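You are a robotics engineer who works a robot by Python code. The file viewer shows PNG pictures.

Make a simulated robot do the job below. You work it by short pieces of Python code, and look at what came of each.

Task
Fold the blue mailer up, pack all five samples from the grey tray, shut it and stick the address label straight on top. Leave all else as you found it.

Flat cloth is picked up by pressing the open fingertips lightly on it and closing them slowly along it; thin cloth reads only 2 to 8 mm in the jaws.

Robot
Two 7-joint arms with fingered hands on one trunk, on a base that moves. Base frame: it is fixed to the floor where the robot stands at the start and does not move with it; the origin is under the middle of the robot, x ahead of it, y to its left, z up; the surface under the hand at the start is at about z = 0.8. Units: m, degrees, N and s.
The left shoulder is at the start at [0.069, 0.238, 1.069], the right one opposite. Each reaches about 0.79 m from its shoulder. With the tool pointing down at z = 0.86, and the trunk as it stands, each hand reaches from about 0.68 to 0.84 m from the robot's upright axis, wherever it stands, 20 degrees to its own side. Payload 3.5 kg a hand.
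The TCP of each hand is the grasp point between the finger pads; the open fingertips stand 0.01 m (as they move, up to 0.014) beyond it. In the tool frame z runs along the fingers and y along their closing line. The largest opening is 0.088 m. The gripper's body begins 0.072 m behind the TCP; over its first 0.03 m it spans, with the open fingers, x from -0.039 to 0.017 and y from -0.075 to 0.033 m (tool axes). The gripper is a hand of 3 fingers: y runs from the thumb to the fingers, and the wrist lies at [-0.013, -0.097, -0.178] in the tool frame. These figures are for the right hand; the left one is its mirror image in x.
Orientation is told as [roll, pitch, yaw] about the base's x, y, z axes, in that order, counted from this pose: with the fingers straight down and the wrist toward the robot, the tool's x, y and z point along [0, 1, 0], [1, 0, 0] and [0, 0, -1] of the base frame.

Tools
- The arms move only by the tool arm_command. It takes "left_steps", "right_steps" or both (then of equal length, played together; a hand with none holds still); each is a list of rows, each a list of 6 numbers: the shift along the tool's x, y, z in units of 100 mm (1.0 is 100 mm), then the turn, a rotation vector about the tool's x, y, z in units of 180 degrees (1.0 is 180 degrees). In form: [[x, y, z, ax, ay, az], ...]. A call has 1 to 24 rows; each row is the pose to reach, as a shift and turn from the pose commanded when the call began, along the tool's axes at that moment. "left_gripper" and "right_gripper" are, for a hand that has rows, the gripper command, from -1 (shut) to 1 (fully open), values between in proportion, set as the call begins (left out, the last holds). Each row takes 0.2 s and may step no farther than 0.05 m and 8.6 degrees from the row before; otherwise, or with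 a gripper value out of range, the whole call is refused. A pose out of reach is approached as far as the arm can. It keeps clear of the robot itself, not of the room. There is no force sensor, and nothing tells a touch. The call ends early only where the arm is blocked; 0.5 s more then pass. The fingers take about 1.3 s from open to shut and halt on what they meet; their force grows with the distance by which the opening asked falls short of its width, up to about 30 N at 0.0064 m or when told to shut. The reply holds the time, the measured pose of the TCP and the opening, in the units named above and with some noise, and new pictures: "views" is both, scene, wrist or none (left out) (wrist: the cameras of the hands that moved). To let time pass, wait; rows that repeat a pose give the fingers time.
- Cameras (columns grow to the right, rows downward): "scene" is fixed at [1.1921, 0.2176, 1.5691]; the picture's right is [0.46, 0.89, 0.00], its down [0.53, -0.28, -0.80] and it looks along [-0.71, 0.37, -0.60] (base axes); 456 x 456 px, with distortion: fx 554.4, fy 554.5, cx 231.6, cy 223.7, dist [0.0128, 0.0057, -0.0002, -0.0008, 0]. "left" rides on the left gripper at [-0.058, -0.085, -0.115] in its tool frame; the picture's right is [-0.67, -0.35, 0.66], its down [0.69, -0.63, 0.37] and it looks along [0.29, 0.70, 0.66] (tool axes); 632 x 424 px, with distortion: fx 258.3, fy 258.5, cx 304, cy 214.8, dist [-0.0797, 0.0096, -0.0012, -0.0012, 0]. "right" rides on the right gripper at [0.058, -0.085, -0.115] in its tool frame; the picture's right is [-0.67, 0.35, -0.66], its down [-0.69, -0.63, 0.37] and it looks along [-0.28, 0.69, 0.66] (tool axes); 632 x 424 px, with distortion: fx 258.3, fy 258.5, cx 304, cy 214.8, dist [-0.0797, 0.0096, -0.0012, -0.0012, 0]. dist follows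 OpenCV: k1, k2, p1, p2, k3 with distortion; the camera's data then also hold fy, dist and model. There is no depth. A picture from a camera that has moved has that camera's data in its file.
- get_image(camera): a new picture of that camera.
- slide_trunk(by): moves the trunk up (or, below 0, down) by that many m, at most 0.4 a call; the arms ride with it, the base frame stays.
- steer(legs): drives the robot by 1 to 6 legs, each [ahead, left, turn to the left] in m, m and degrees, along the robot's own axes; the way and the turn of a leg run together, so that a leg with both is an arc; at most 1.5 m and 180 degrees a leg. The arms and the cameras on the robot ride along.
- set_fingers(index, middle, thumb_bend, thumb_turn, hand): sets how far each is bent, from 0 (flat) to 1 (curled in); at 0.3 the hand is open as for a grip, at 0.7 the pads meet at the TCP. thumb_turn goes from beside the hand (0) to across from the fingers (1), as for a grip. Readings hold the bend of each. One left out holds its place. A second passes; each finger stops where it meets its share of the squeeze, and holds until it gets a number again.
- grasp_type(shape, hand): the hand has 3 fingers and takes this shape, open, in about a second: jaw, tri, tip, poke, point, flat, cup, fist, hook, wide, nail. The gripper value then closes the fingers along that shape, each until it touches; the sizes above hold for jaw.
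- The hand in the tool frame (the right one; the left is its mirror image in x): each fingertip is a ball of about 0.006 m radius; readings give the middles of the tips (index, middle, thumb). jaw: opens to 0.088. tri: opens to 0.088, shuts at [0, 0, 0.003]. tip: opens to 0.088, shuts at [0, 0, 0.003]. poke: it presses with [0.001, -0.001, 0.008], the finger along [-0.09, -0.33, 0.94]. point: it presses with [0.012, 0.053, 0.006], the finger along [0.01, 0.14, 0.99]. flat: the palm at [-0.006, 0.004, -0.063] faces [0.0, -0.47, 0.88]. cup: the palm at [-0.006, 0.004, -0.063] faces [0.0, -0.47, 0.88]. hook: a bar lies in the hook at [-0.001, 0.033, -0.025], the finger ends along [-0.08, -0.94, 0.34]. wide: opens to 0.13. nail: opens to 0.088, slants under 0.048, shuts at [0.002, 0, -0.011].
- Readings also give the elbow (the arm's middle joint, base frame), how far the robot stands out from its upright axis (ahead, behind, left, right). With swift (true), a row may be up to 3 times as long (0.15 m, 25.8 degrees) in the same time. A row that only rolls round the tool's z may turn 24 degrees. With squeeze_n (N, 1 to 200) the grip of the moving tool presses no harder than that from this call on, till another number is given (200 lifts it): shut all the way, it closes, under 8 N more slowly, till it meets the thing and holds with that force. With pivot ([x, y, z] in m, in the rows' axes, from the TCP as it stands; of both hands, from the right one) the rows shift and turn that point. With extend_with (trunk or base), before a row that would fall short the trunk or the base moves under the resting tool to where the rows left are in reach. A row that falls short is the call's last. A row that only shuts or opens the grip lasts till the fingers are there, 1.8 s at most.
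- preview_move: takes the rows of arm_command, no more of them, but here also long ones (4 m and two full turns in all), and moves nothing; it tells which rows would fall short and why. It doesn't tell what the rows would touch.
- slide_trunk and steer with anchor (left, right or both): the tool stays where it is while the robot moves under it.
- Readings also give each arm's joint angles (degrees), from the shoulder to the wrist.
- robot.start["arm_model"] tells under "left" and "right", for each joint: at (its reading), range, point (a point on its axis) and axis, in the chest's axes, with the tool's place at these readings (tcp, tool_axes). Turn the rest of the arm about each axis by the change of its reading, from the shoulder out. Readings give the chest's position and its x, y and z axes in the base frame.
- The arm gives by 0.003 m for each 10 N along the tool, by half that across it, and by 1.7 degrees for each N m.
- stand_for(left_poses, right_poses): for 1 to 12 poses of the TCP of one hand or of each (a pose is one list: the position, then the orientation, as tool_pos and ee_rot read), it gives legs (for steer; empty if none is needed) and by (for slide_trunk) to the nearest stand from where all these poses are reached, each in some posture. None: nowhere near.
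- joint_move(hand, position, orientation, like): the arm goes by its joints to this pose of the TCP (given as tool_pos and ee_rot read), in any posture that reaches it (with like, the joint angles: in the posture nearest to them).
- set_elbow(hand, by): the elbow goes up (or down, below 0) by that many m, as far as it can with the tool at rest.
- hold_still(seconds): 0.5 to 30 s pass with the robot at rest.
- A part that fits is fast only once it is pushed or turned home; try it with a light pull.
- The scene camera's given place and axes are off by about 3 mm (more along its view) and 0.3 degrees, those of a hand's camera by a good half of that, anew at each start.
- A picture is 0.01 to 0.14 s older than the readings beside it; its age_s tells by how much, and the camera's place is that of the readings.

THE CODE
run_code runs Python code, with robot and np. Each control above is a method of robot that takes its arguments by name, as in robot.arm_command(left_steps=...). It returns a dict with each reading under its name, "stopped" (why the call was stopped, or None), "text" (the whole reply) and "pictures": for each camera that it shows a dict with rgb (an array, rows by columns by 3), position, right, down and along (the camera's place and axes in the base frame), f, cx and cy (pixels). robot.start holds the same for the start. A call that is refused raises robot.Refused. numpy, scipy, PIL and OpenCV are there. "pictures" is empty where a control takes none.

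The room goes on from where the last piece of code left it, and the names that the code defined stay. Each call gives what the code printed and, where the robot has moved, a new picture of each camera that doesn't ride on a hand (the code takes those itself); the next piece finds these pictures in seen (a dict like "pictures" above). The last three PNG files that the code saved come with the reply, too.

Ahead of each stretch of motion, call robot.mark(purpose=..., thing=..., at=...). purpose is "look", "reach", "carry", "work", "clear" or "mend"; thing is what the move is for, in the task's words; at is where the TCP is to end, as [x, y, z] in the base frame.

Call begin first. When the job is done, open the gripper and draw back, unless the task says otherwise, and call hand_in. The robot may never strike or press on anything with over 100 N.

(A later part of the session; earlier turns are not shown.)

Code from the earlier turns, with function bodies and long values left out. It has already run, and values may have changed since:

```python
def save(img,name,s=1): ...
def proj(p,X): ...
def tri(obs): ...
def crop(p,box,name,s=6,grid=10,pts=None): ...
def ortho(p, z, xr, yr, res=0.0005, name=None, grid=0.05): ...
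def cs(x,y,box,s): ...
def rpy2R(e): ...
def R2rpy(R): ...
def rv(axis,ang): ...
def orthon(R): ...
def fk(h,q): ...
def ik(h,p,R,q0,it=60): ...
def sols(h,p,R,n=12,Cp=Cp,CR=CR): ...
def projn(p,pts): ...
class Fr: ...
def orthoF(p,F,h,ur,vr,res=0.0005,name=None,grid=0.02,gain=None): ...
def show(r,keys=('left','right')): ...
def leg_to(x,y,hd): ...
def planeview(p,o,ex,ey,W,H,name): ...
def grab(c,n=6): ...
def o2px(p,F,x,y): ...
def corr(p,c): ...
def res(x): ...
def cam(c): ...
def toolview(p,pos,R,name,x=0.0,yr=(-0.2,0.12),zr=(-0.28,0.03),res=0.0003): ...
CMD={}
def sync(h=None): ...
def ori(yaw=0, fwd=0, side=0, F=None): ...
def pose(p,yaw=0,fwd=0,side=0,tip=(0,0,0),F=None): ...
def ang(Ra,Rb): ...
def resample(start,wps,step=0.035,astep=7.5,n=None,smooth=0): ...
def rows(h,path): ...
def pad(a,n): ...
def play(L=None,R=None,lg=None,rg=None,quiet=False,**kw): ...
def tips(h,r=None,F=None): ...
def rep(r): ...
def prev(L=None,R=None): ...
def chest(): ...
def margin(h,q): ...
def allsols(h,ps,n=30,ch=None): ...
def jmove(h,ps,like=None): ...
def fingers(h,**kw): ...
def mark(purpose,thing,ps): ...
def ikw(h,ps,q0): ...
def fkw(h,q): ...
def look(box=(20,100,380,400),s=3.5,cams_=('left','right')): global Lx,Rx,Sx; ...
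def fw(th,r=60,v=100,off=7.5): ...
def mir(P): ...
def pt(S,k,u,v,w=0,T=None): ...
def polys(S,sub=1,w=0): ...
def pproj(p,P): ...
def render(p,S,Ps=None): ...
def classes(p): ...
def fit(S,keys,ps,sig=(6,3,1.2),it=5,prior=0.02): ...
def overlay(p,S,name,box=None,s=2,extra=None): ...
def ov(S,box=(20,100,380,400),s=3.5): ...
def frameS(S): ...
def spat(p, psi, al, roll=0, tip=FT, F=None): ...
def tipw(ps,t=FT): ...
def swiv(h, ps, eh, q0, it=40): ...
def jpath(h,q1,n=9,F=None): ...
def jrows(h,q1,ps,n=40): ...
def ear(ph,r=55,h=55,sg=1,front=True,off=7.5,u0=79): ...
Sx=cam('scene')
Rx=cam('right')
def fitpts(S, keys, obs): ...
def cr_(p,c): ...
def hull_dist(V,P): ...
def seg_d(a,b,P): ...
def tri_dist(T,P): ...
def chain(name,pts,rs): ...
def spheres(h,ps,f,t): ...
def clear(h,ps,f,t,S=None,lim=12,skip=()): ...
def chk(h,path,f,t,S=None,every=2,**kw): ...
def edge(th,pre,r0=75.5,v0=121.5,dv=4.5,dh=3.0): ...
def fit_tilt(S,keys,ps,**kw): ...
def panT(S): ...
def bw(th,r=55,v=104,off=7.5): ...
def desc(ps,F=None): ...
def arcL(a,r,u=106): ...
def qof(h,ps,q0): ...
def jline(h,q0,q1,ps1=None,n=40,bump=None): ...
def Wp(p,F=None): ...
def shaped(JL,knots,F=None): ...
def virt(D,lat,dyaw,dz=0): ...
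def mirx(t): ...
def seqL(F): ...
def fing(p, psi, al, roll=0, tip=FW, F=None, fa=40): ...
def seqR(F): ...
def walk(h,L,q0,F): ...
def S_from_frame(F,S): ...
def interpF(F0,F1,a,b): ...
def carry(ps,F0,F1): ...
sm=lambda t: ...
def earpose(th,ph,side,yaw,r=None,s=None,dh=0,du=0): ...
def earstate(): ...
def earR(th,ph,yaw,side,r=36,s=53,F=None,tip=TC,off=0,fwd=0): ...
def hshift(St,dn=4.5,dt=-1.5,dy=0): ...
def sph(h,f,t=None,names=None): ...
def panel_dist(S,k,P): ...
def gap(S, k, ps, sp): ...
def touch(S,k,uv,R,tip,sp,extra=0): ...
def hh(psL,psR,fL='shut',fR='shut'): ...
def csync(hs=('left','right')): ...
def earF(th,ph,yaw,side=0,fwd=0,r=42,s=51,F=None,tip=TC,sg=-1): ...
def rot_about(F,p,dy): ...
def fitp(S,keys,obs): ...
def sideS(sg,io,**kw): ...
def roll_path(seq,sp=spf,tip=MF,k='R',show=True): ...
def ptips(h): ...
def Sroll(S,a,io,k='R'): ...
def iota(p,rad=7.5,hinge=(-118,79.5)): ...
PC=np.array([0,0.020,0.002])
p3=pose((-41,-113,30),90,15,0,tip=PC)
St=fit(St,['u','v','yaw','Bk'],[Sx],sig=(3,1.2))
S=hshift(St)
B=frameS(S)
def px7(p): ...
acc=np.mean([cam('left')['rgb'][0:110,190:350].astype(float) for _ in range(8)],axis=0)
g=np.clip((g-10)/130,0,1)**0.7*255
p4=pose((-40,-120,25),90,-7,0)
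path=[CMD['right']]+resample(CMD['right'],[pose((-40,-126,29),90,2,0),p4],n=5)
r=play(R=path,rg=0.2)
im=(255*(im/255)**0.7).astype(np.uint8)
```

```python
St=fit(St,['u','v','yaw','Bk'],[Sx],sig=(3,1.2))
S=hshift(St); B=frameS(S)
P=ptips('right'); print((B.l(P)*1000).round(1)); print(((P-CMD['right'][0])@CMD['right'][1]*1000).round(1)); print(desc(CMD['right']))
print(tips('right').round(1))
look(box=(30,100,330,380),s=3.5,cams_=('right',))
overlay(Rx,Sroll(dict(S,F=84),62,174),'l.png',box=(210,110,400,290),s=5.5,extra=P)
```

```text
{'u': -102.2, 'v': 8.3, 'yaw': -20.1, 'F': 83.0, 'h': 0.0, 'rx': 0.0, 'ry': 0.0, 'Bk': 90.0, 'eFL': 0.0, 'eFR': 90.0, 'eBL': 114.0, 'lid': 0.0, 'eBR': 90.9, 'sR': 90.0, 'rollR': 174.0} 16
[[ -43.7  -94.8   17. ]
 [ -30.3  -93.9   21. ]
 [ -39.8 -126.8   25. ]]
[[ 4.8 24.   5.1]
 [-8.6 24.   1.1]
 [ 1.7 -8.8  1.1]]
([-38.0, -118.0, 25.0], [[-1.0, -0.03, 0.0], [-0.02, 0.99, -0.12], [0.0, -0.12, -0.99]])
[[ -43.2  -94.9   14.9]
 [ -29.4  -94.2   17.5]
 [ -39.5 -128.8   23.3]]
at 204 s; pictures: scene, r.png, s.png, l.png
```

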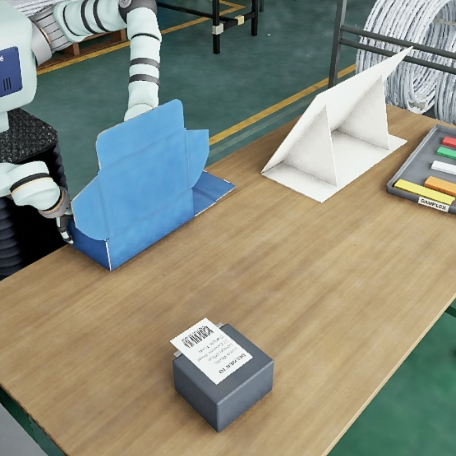

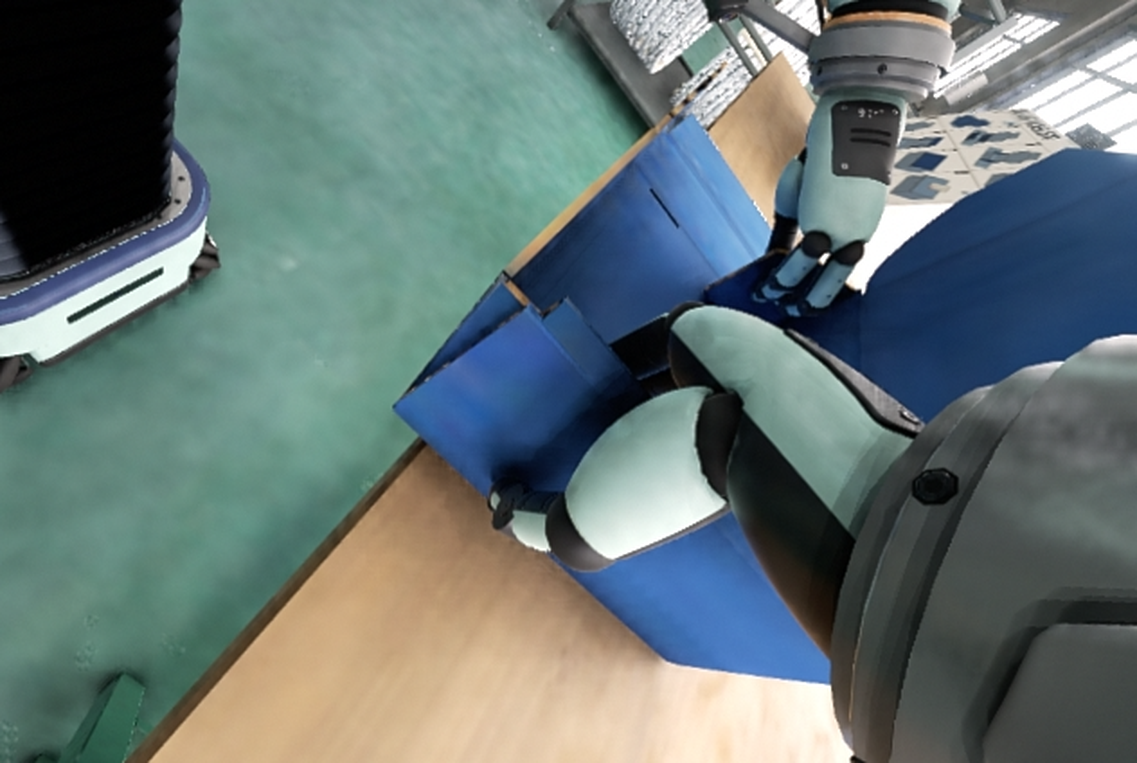

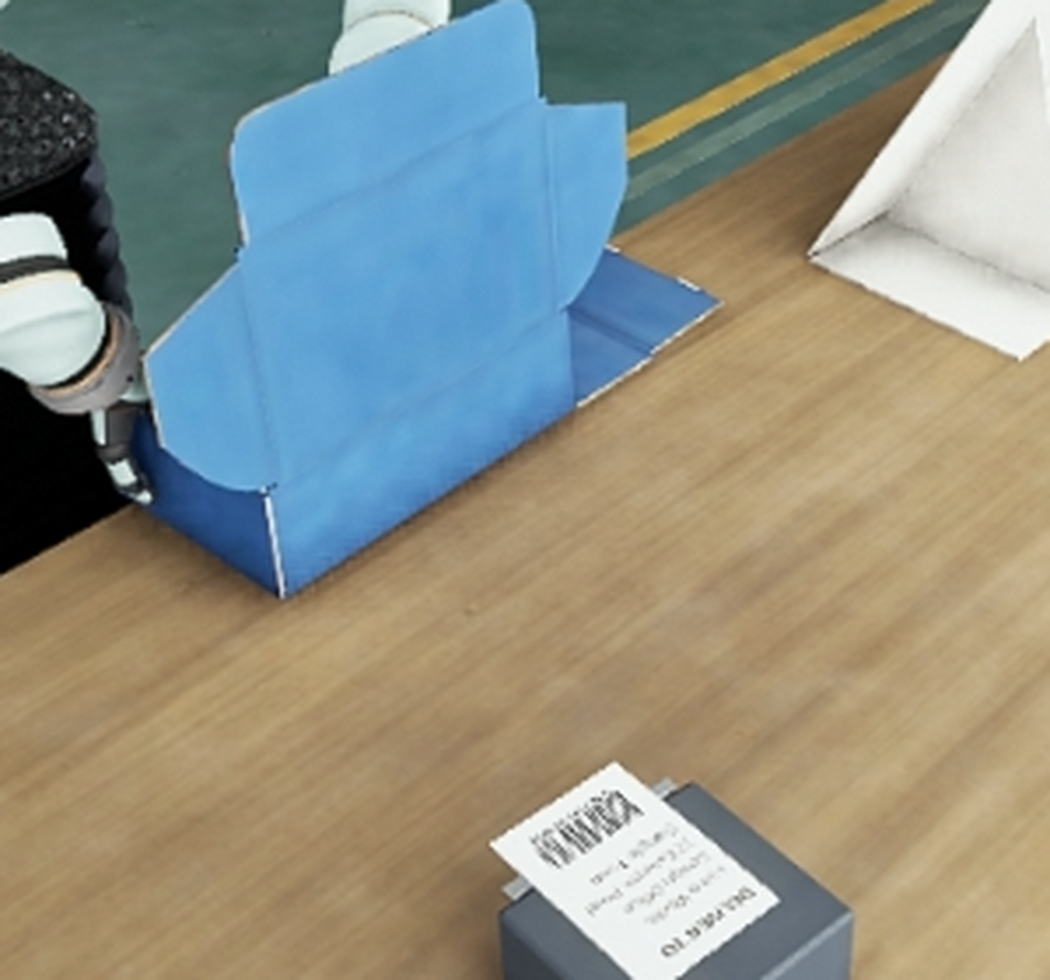

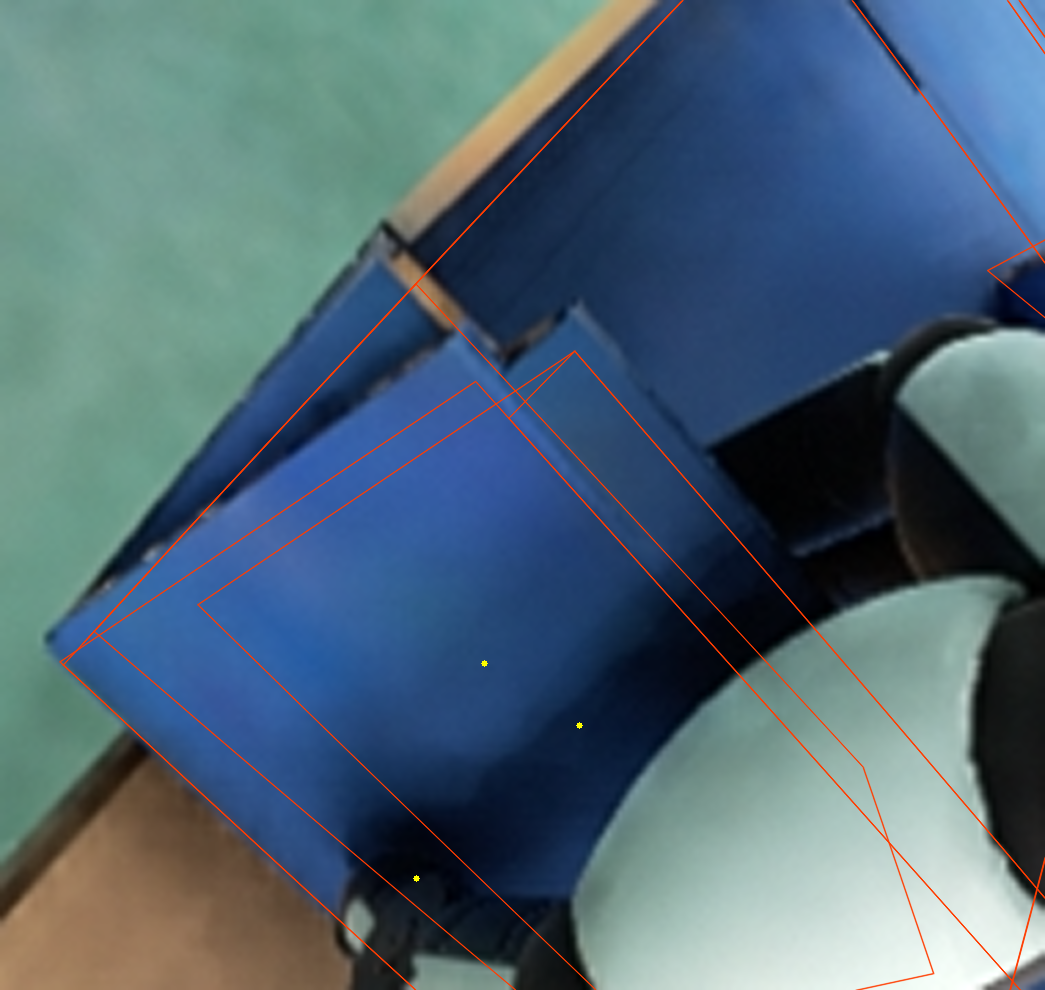

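```python
p5=pose(tipw(CMD['right'],np.zeros(3))+[0,0,1],91.5,-2,0)
mark('work','press the right inner wall of the blue mailer out against the ears',p5)
r=play(R=[CMD['right']]+resample(CMD['right'],[p5],n=3)+[p5],rg=-1.0,squeeze_n=200)
def peek():
    look(box=(30,100,330,380),s=3.5,cams_=())
    im=Lx['rgb'][0:110,190:350].astype(float); im=(255*(im/255)**0.5).astype(np.uint8); save(im,'l.png',7)
    im=Rx['rgb'][110:330,210:420].astype(float); im=(255*(im/255)**0.7).astype(np.uint8); save(im,'r.png',4.5)
peek(); print(r['right_fingertips'])
```

```text
t 204.8 stopped None base [-0.407, 0.2395, 20.8] chest [-0.362, 0.2525, 1.0691]
  left tcp [ 36.6 102.2  37.7] err [0.3 1.8 5.8] 0.3 w 0.0 bend [0.71, 0.71, 0.69, 1.0] q [121, 42, -130, 89, 34, -23, 68] elb [-251.  301.  375.]
      tips [[36.2, 98.8, 32.8], [44.8, 103.5, 42.0], [36.6, 108.7, 38.9]]
  right tcp [ -39.  -119.6   22.7] err [-0.7 -1.8 -3.3] 0.7 w 0.0158 bend [0.65, 0.64, 0.66, 1.0] q [84, 44, -62, 64, 135, -84, -40] elb [-283. -343.  218.]
      tips [[-44.7, -105.9, 20.4], [-31.7, -106.3, 19.9], [-40.6, -126.2, 23.3]]
[[0.0053, 0.014, 0.002], [-0.0077, 0.0132, 0.0024], [0.0018, -0.0065, -0.0004]]
at 205 s; pictures: scene, s.png, l.png, r.png
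```

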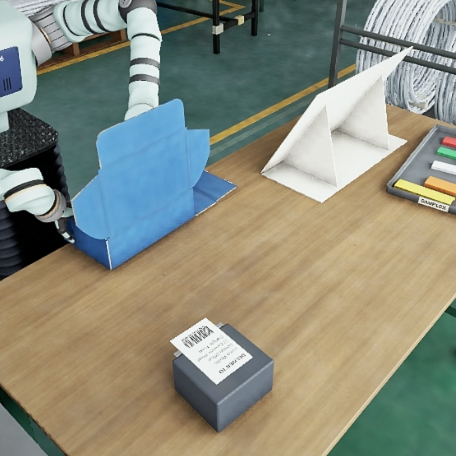

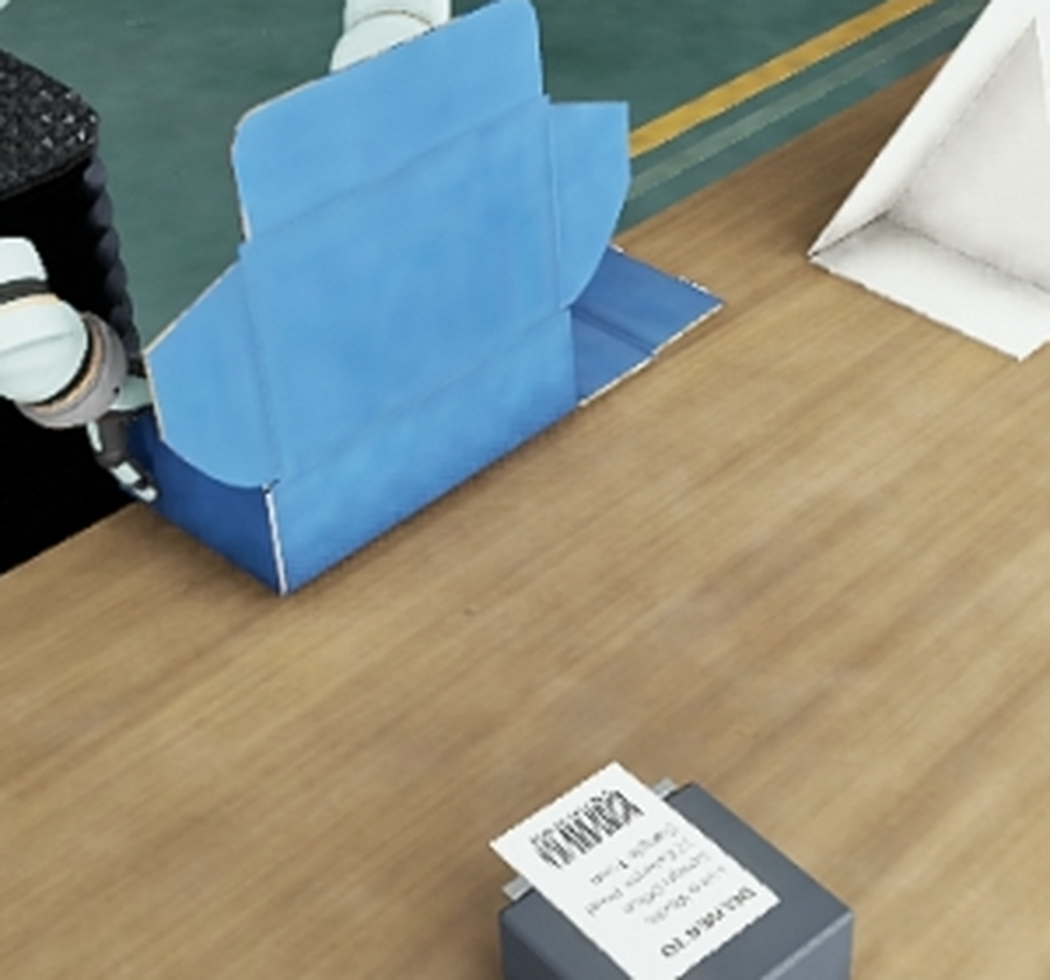

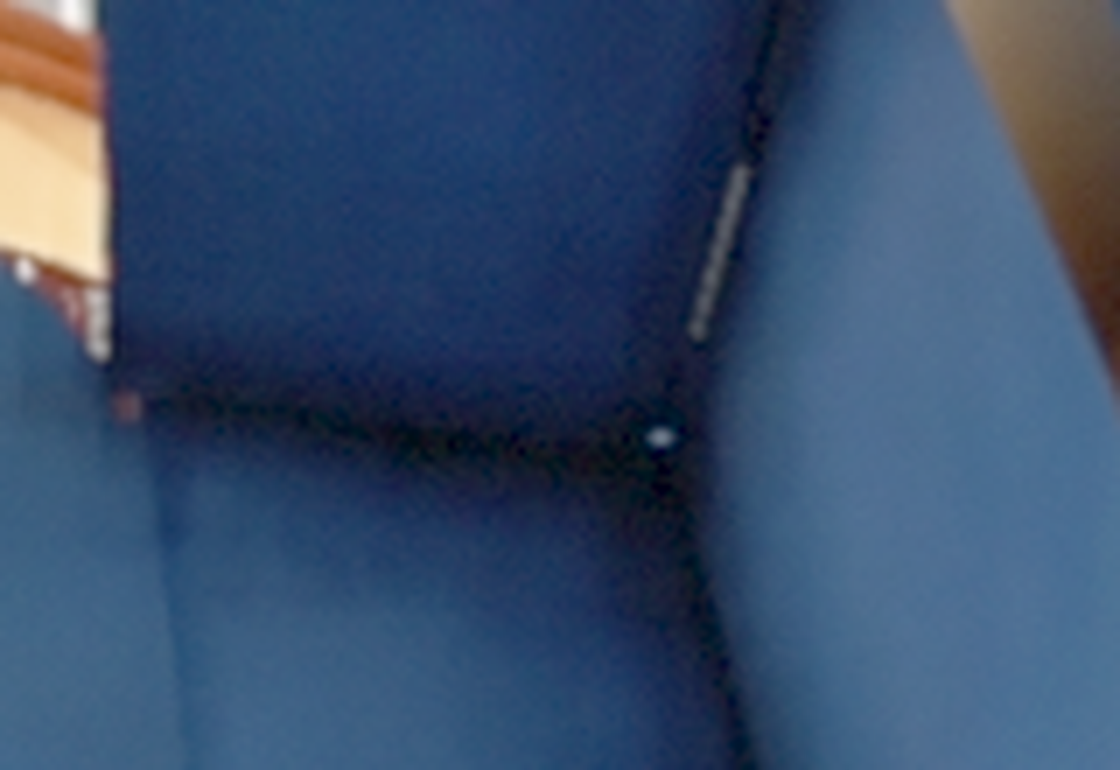

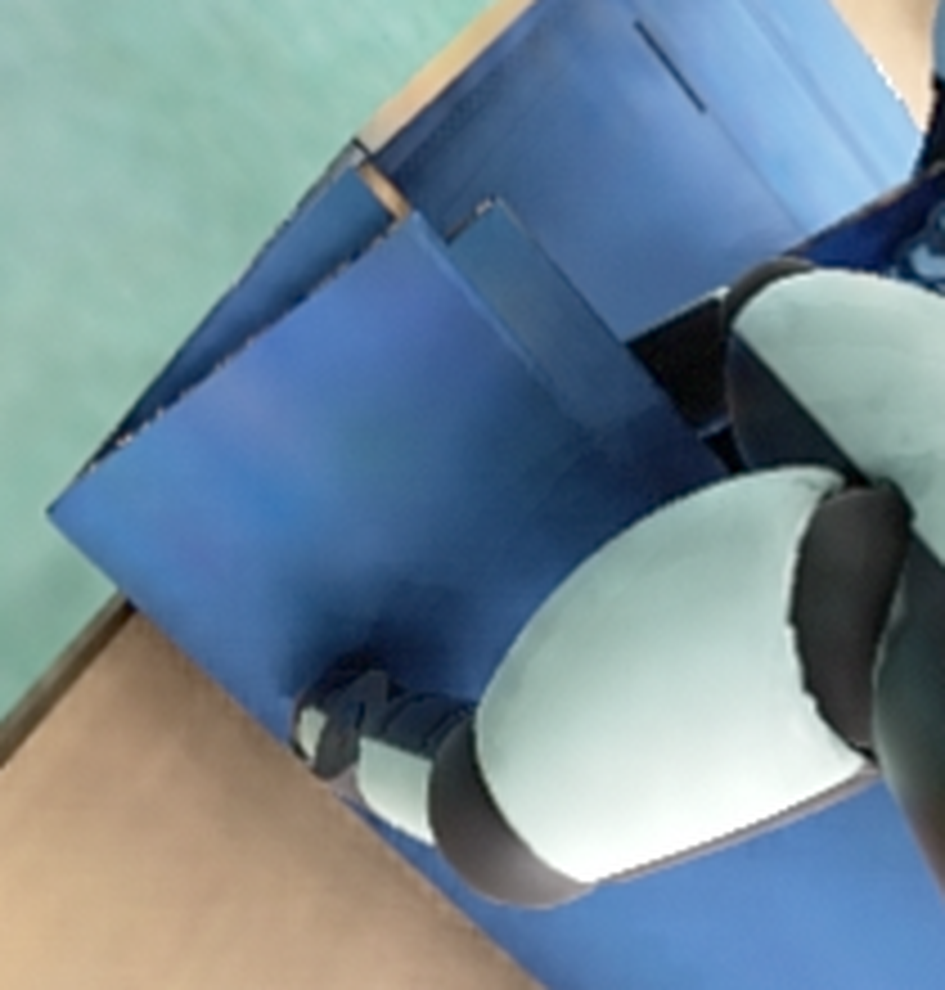

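```python
print(r['text']); print(r.keys())
print(clear('right',CMD['right'],'shut','shut',Sroll(S,70,180),lim=15))
```

```text
time: 204.8
left_tool_pos: [0.1933, 0.5807, 0.8377]
left_ee_rot: [36.0, -1.1, -39.3]
left_grip_width: 0.0
left_shape: jaw
left_bend: [0.71, 0.71, 0.69, 1.0]
left_fingertips: [[-0.0045, 0.0027, 0.0028], [0.0088, 0.0028, 0.0012], [0.0032, -0.0057, 0.0007]]
left_joint angles: [121.2, 42.1, -129.8, 88.7, 34.1, -23.0, 67.7]
left_elbow: [-0.149, 0.6517, 1.1755]
right_tool_pos: [0.21, 0.3469, 0.8227]
right_ee_rot: [0.3, 1.5, 114.7]
right_grip_width: 0.0158
right_shape: jaw
right_bend: [0.65, 0.64, 0.66, 1.0]
right_fingertips: [[0.0053, 0.014, 0.002], [-0.0077, 0.0132, 0.0024], [0.0018, -0.0065, -0.0004]]
right_joint angles: [83.6, 44.3, -62.5, 63.6, 135.4, -83.8, -40.0]
right_elbow: [0.0726, 0.046, 1.0185]
right joints allow a turn about the tool's z of: [190.0, -30.0]
trunk travel left (down, up): [-0.152, 0.302]
robot x, y, heading: [-0.407, 0.2395, 20.8]
stands out: [0.704, 0.265, 0.366, 0.42]
chest position: [-0.362, 0.2525, 1.0691]
chest axes: [[0.905, 0.3491, -0.2432], [-0.3597, 0.9331, 0.0011], [0.2273, 0.0865, 0.97]]
dict_keys(['stopped', 'text', 'time', 'left_tool_pos', 'left_ee_rot', 'left_grip_width', 'left_shape', 'left_bend', 'left_fingertips', 'left_joint angles', 'left_elbow', 'right_tool_pos', 'right_ee_rot', 'right_grip_width', 'right_shape', 'right_bend', 'right_fingertips', 'right_joint angles', 'right_elbow', "right joints allow a turn about the tool's z of", 'trunk travel left (down, up)', 'robot x, y, heading', 'stands out', 'chest position', 'chest axes', 'pictures'])
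base:midtip 14,idxtip 14,thtip 14 | eFR:palm 14,mid 7,midtip 2,idx 11,idxtip 2,th -2,thtip -4 | sR:mid 11,midtip 6,idx 15,idxtip 5,th -5,thtip -7 | rR:palm 10,th 0 | iR:palm 10,mid 4,midtip -1,idx 8,idxtip -1,th 1,thtip -1
at 205 s; pictures: none, as the robot has not moved
```

```python
def news(r):
    known=('time','left_','right_','right j','left j','trunk','robot x','stands','chest')
    print([l for l in r['text'].split('\n') if not l.startswith(known)])
c=tipw(CMD['right'],np.zeros(3))
p6=pose(c+[0,1,-8],91.5,-9,0)
mark('work','press the top of the right inner wall down so the tabs drop',p6)
r=play(R=resample(CMD['right'],[p6],n=4)+[p6],rg=-1.0); news(r)
peek(); print(r['right_fingertips'])
```

```text
t 205.9 stopped None base [-0.4069, 0.2395, 20.8] chest [-0.3636, 0.2514, 1.0693]
  left tcp [ 35.6 101.   38.3] err [-0.8  0.6  6.4] 0.4 w 0.0 bend [0.71, 0.71, 0.69, 1.0] q [121, 42, -130, 88, 34, -23, 68] elb [-254.  300.  378.]
      tips [[35.1, 97.6, 33.5], [45.1, 102.9, 43.2], [35.6, 107.5, 39.5]]
  right tcp [ -38.3 -118.8   21.8] err [ 0.  -2.   3.8] 0.8 w 0.0158 bend [0.67, 0.66, 0.65, 1.0] q [86, 43, -66, 64, 131, -85, -36] elb [-273. -334.  230.]
      tips [[-44.3, -107.2, 19.0], [-30.2, -107.0, 19.3], [-39.6, -124.7, 22.6]]
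[]
[[0.0057, 0.0121, 0.0011], [-0.0084, 0.0118, 0.0008], [0.0015, -0.0059, 0.0]]
at 206 s; pictures: scene, s.png, l.png, r.png
```

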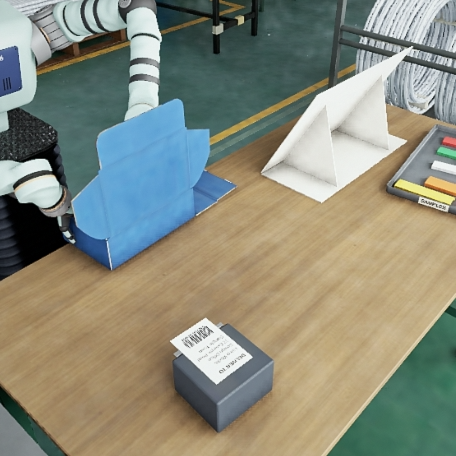

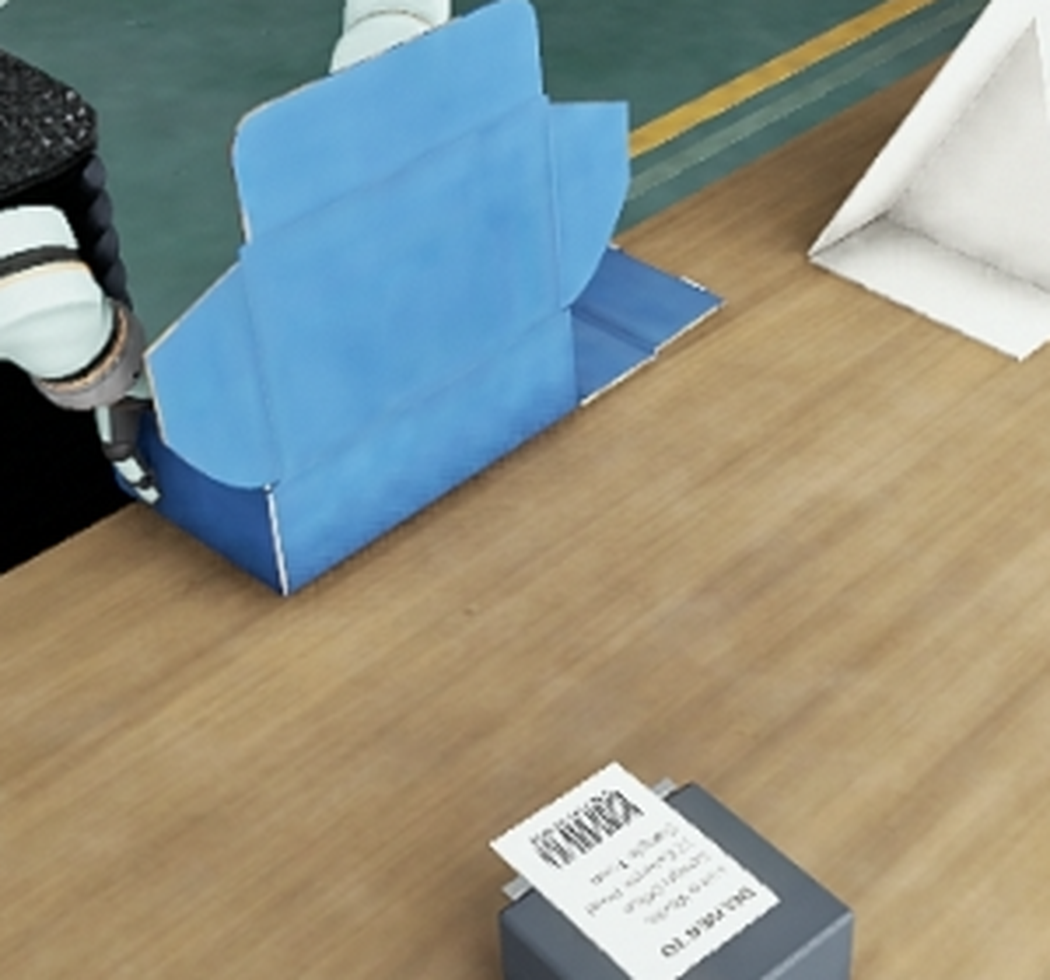

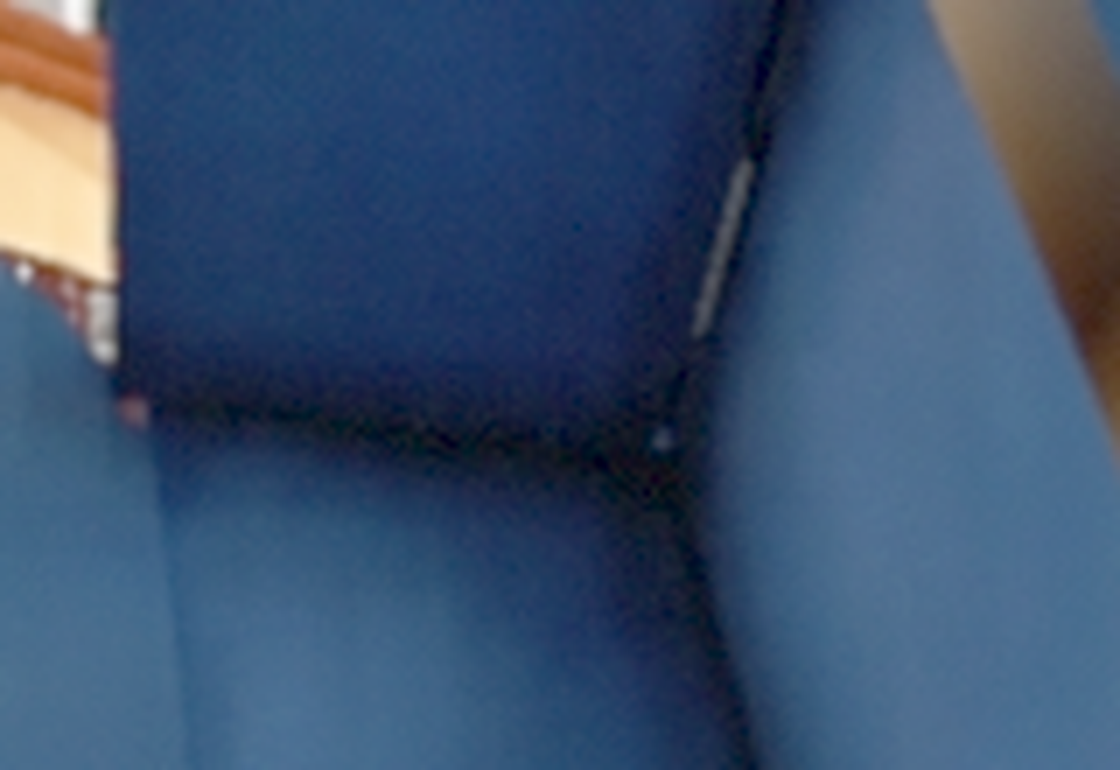

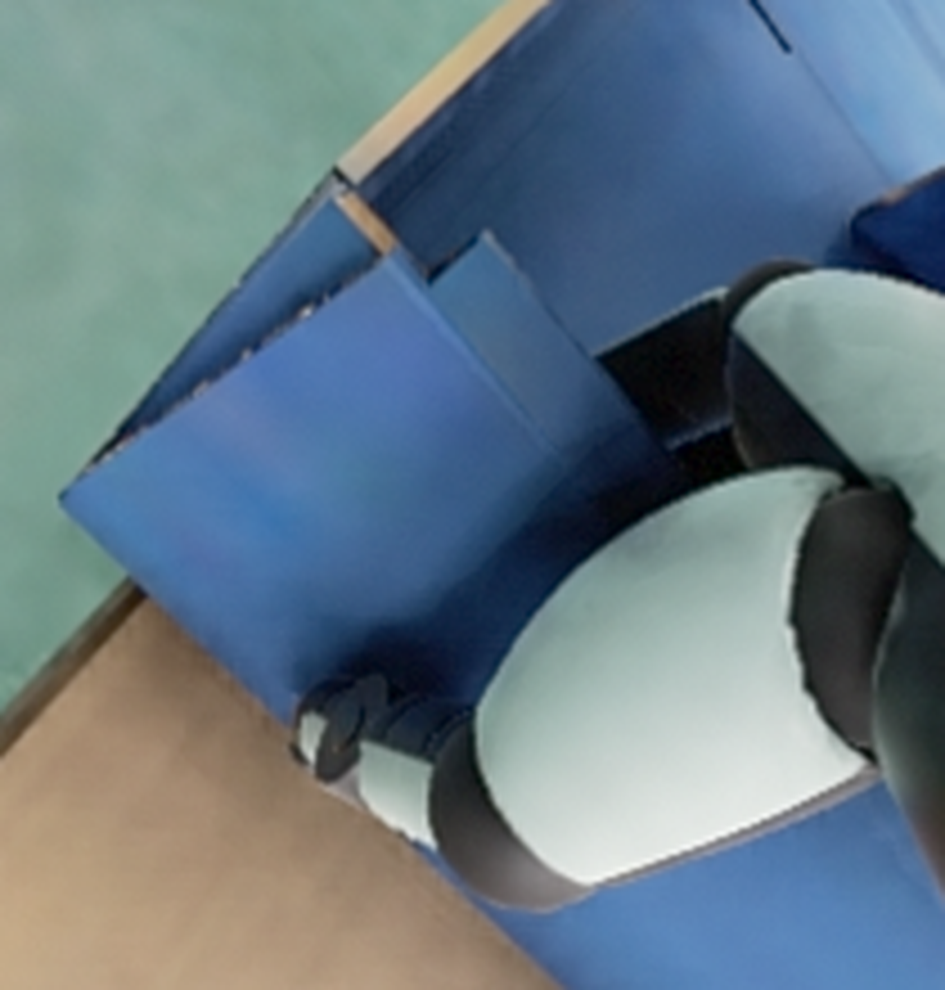

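```python
c=tipw(CMD['right'],np.zeros(3)); print(c)
p7=pose((c[0],c[1],9),91.5,-3,0)
mark('work','press the top of the right inner wall down so the tabs drop',p7)
r=play(R=[CMD['right']]+resample(CMD['right'],[p7],n=4)+[p7],rg=-1.0,squeeze_n=10); news(r)
peek(); print(r['right_fingertips'])
```

```text
[ -38.31882097 -116.84763339   18.        ]
t 207.3 stopped None base [-0.407, 0.2396, 20.8] chest [-0.3639, 0.2519, 1.0688]
  left tcp [ 35.4 101.2  38.3] err [-0.9  0.8  6.4] 0.1 w 0.0 bend [0.71, 0.71, 0.69, 1.0] q [121, 42, -130, 88, 34, -23, 68] elb [-254.  300.  378.]
      tips [[34.9, 97.8, 33.4], [45.0, 103.0, 43.2], [35.4, 107.7, 39.5]]
  right tcp [ -38.6 -116.9   10.6] err [-0.2 -0.   1.6] 0.6 w 0.0185 bend [0.65, 0.67, 0.64, 1.0] q [83, 43, -63, 63, 133, -83, -40] elb [-279. -341.  217.]
      tips [[-44.1, -102.6, 9.3], [-29.5, -105.1, 9.1], [-35.9, -126.7, 9.9]]
[]
[[0.0051, 0.0145, 0.0007], [-0.0094, 0.0116, 0.001], [-0.0024, -0.0099, 0.0011]]
at 207 s; pictures: scene, s.png, l.png, r.png
```

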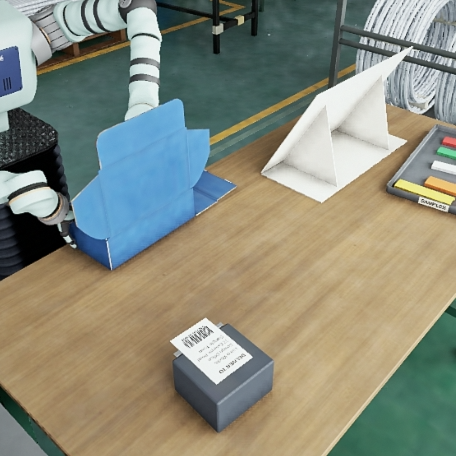

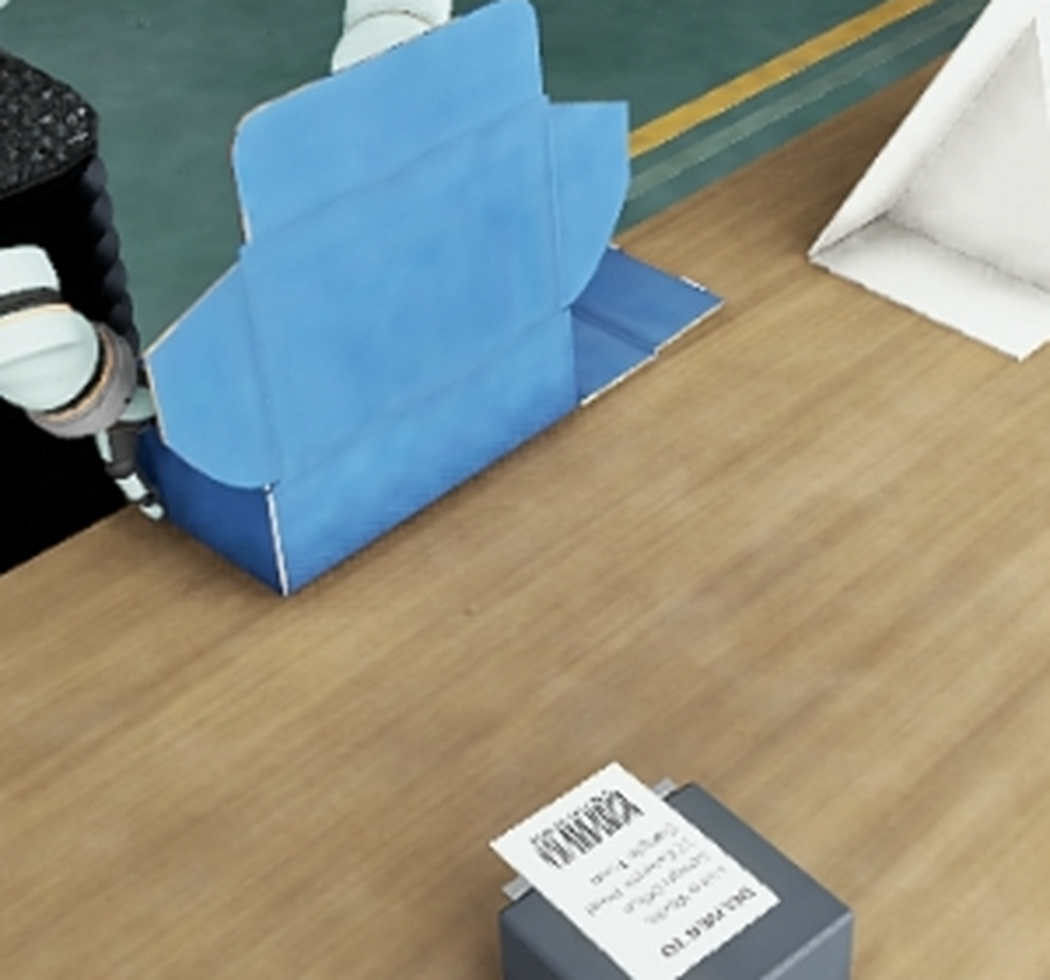

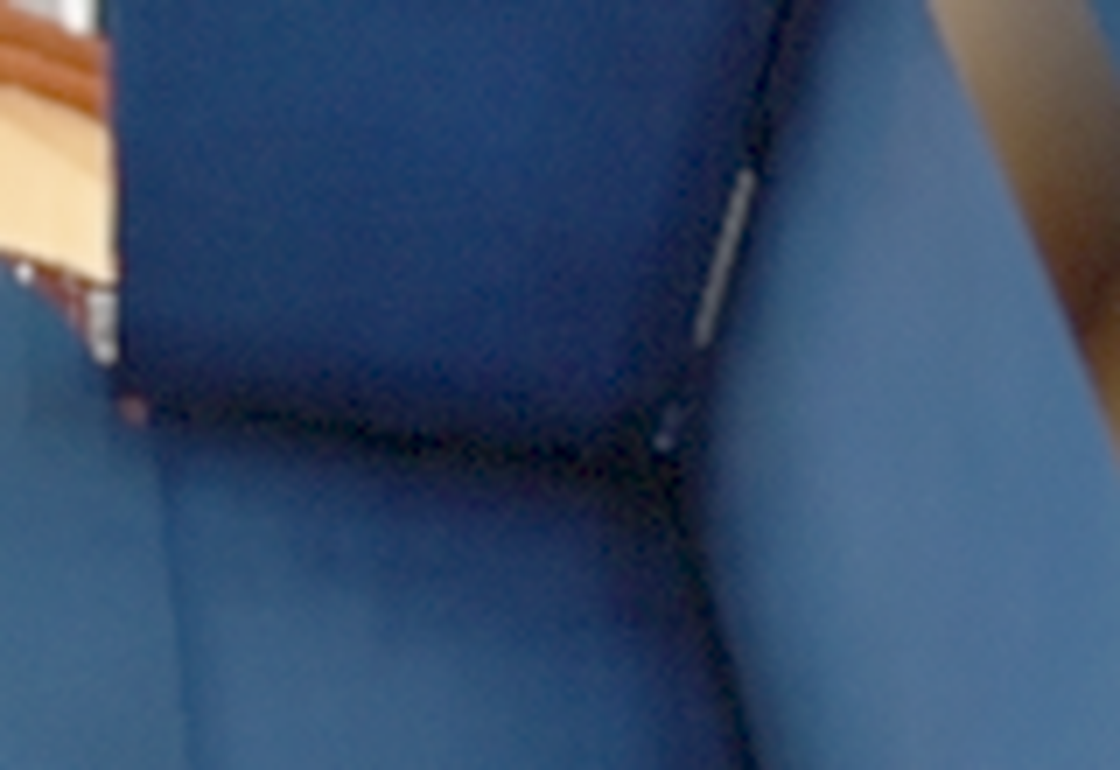

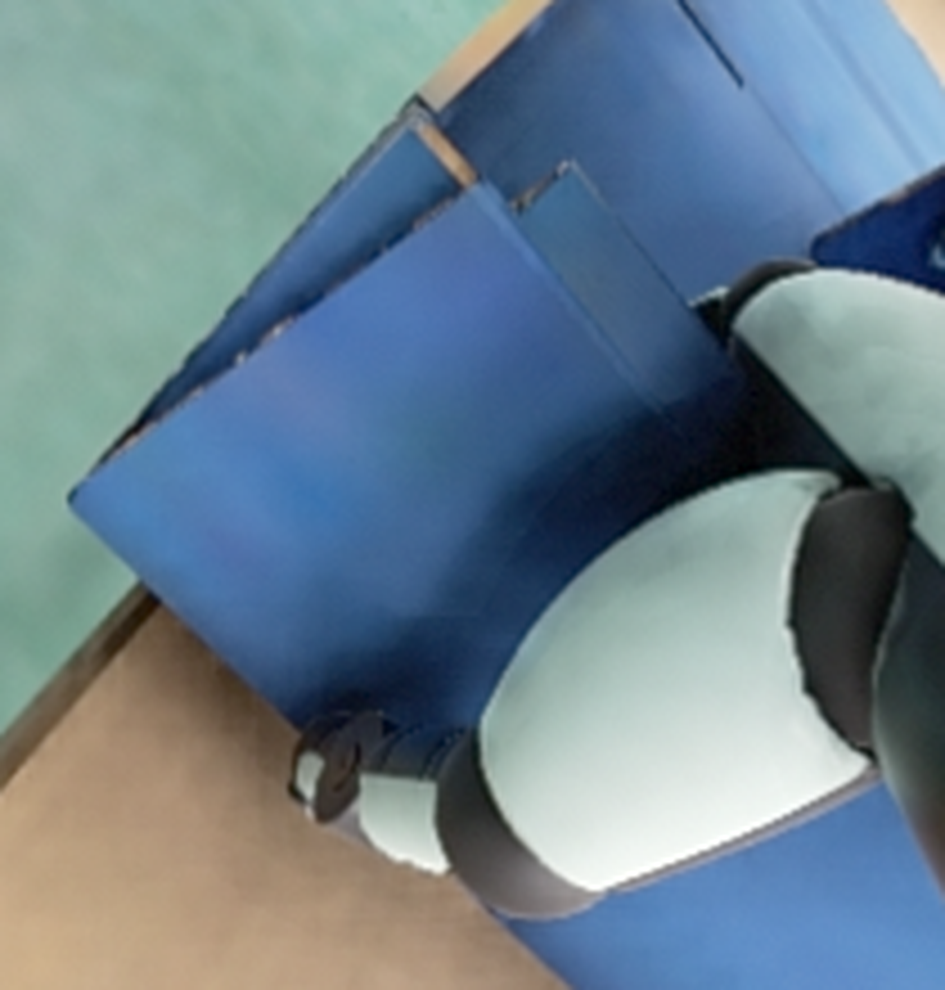

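```python
c=tipw(CMD['right'],np.zeros(3))
pa=pose((c[0],c[1]-0.5,20),91.5,2,0); pb=pose((c[0],c[1]-1,23),91.5,10,0); pc=pose((c[0],c[1]-1,11),91.5,10,0)
path=resample(CMD['right'],[pa,pb],n=4)+resample(pb,[pc],n=4)+[pc]
mark('work','press the top of the right inner wall down so the tabs drop',pc)
r=play(R=path,rg=-1.0); news(r)
peek(); print(r['right_fingertips'])
```

```text
t 209.2 stopped None base [-0.4069, 0.2395, 20.8] chest [-0.3635, 0.2525, 1.0697]
  left tcp [ 34.3 101.6  37.7] err [-2.1  1.2  5.8] 0.3 w 0.0 bend [0.71, 0.71, 0.68, 1.0] q [121, 42, -130, 88, 34, -23, 68] elb [-252.  303.  376.]
      tips [[33.8, 98.2, 32.9], [43.8, 103.4, 42.6], [34.3, 108.0, 38.9]]
  right tcp [ -37.6 -116.6   15.8] err [0.7 1.2 4.8] 0.2 w 0.0163 bend [0.65, 0.67, 0.65, 1.0] q [78, 44, -57, 60, 142, -82, -50] elb [-293. -350.  196.]
      tips [[-42.5, -103.1, 15.6], [-28.2, -105.4, 16.8], [-36.4, -128.9, 10.7]]
[]
[[0.0045, 0.0134, 0.0025], [-0.0097, 0.011, 0.0009], [-0.0008, -0.013, 0.0029]]
at 209 s; pictures: scene, s.png, l.png, r.png
```

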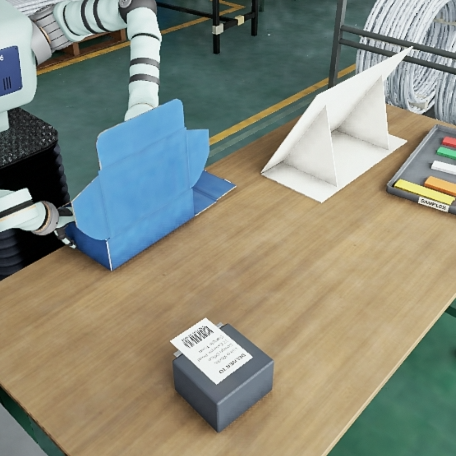

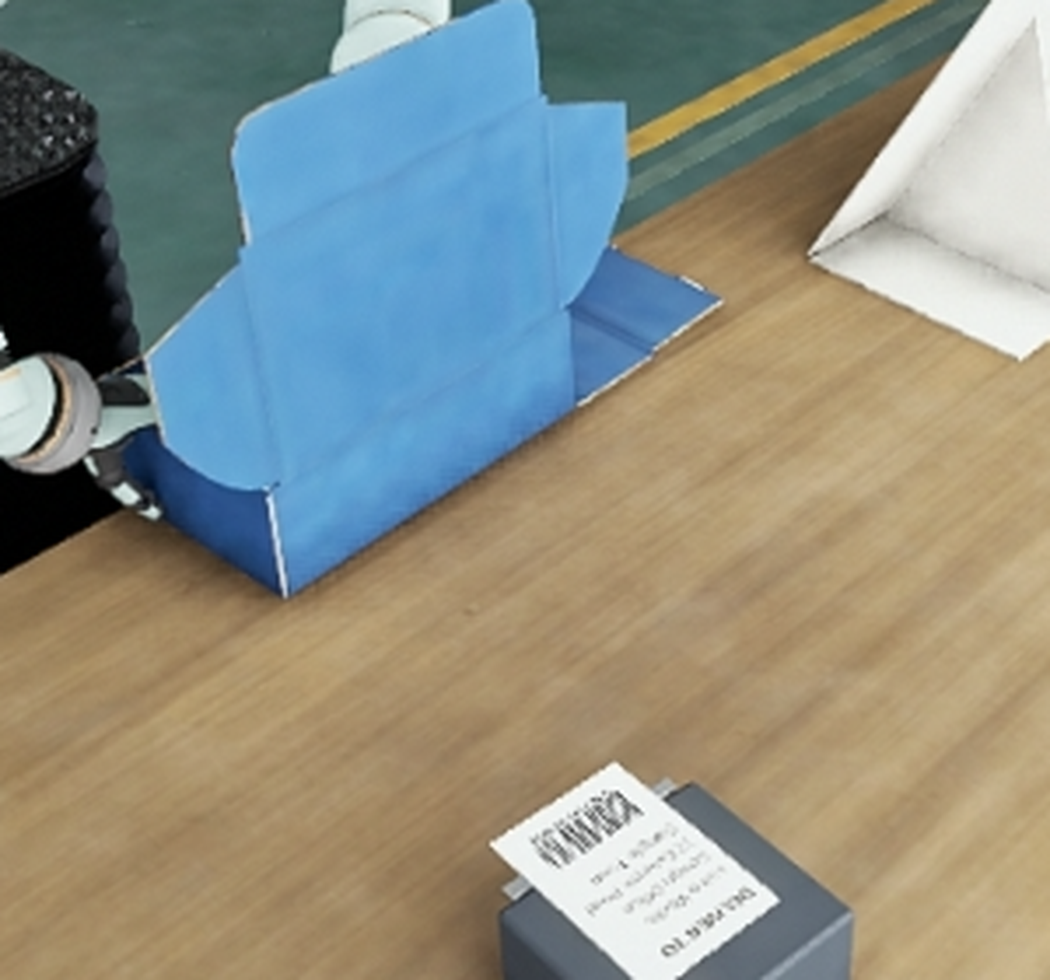

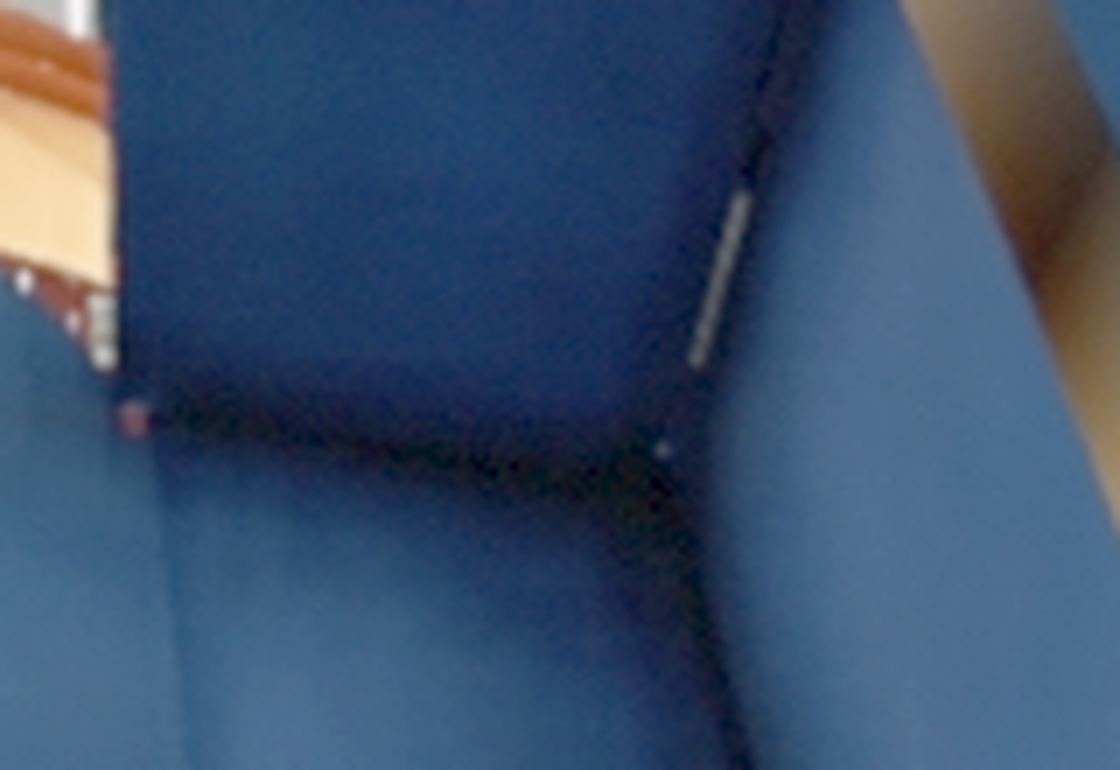

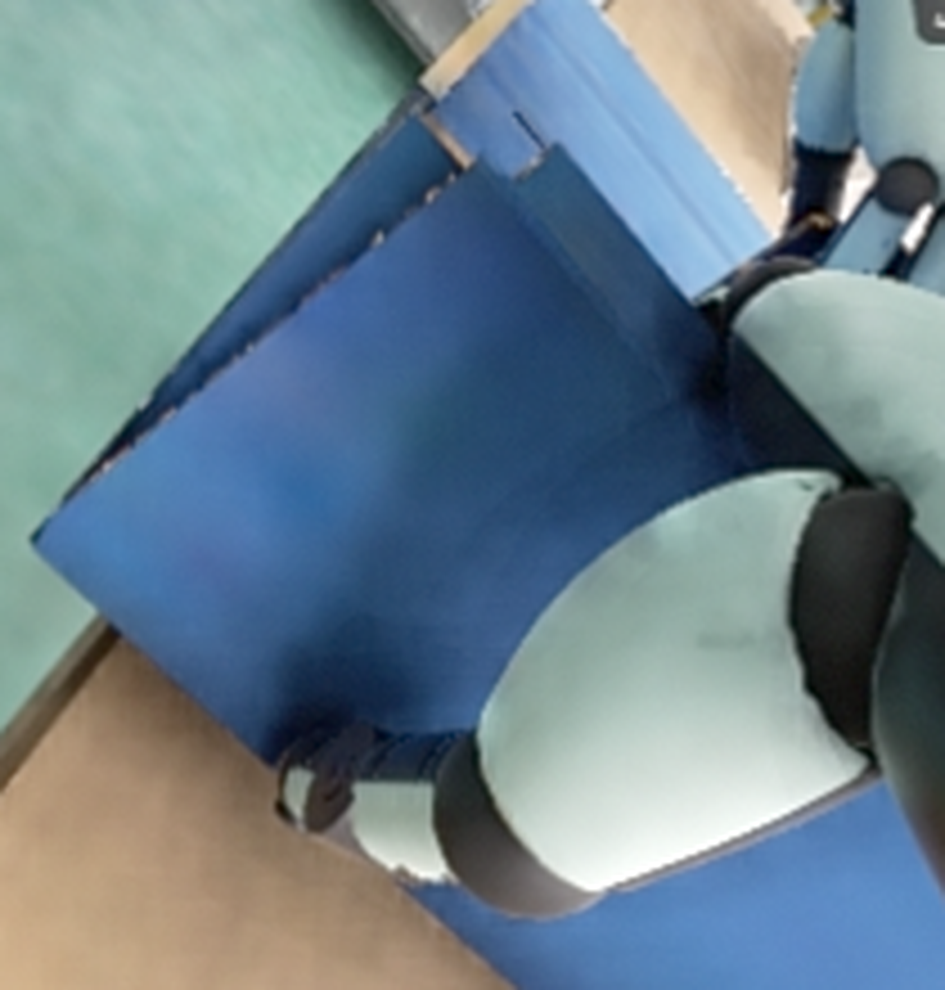

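```python
c=tipw(CMD['right'],np.zeros(3))
pa=pose((c[0],c[1],18),91.5,10,0); pc=pose((c[0],c[1],6),91.5,10,0)
mark('work','press the right inner wall out against the ears and its top down',pc)
r=play(R=[pa]*4,rg=-1.0,squeeze_n=200,quiet=True); news(r); print(r['right_fingertips'])
r=play(R=resample(pa,[pc],n=3)+[pc]); news(r)
peek(); print(r['right_fingertips'])
```

```text
[]
[[0.0061, 0.0091, 0.0017], [-0.0087, 0.0081, 0.0019], [-0.0009, -0.0082, 0.0019]]
t 211.3 stopped None base [-0.4069, 0.2395, 20.8] chest [-0.3656, 0.2497, 1.0715]
  left tcp [ 34.4 102.5  37.3] err [-2.   2.1  5.4] 0.3 w 0.0 bend [0.71, 0.71, 0.68, 1.0] q [120, 42, -130, 88, 34, -22, 68] elb [-253.  300.  375.]
      tips [[33.9, 99.1, 32.5], [42.9, 104.3, 41.5], [34.4, 109.0, 38.5]]
  right tcp [ -38.9 -118.5   15.8] err [-0.6 -0.6  9.8] 0.6 w 0.0092 bend [0.71, 0.7, 0.67, 1.0] q [77, 44, -56, 59, 143, -82, -50] elb [-290. -352.  193.]
      tips [[-42.6, -110.4, 17.0], [-29.0, -110.6, 16.2], [-37.8, -126.2, 12.4]]
[]
[[0.0035, 0.0083, 0.0003], [-0.0101, 0.0076, 0.001], [-0.0009, -0.0082, 0.0019]]
at 211 s; pictures: scene, s.png, l.png, r.png
```

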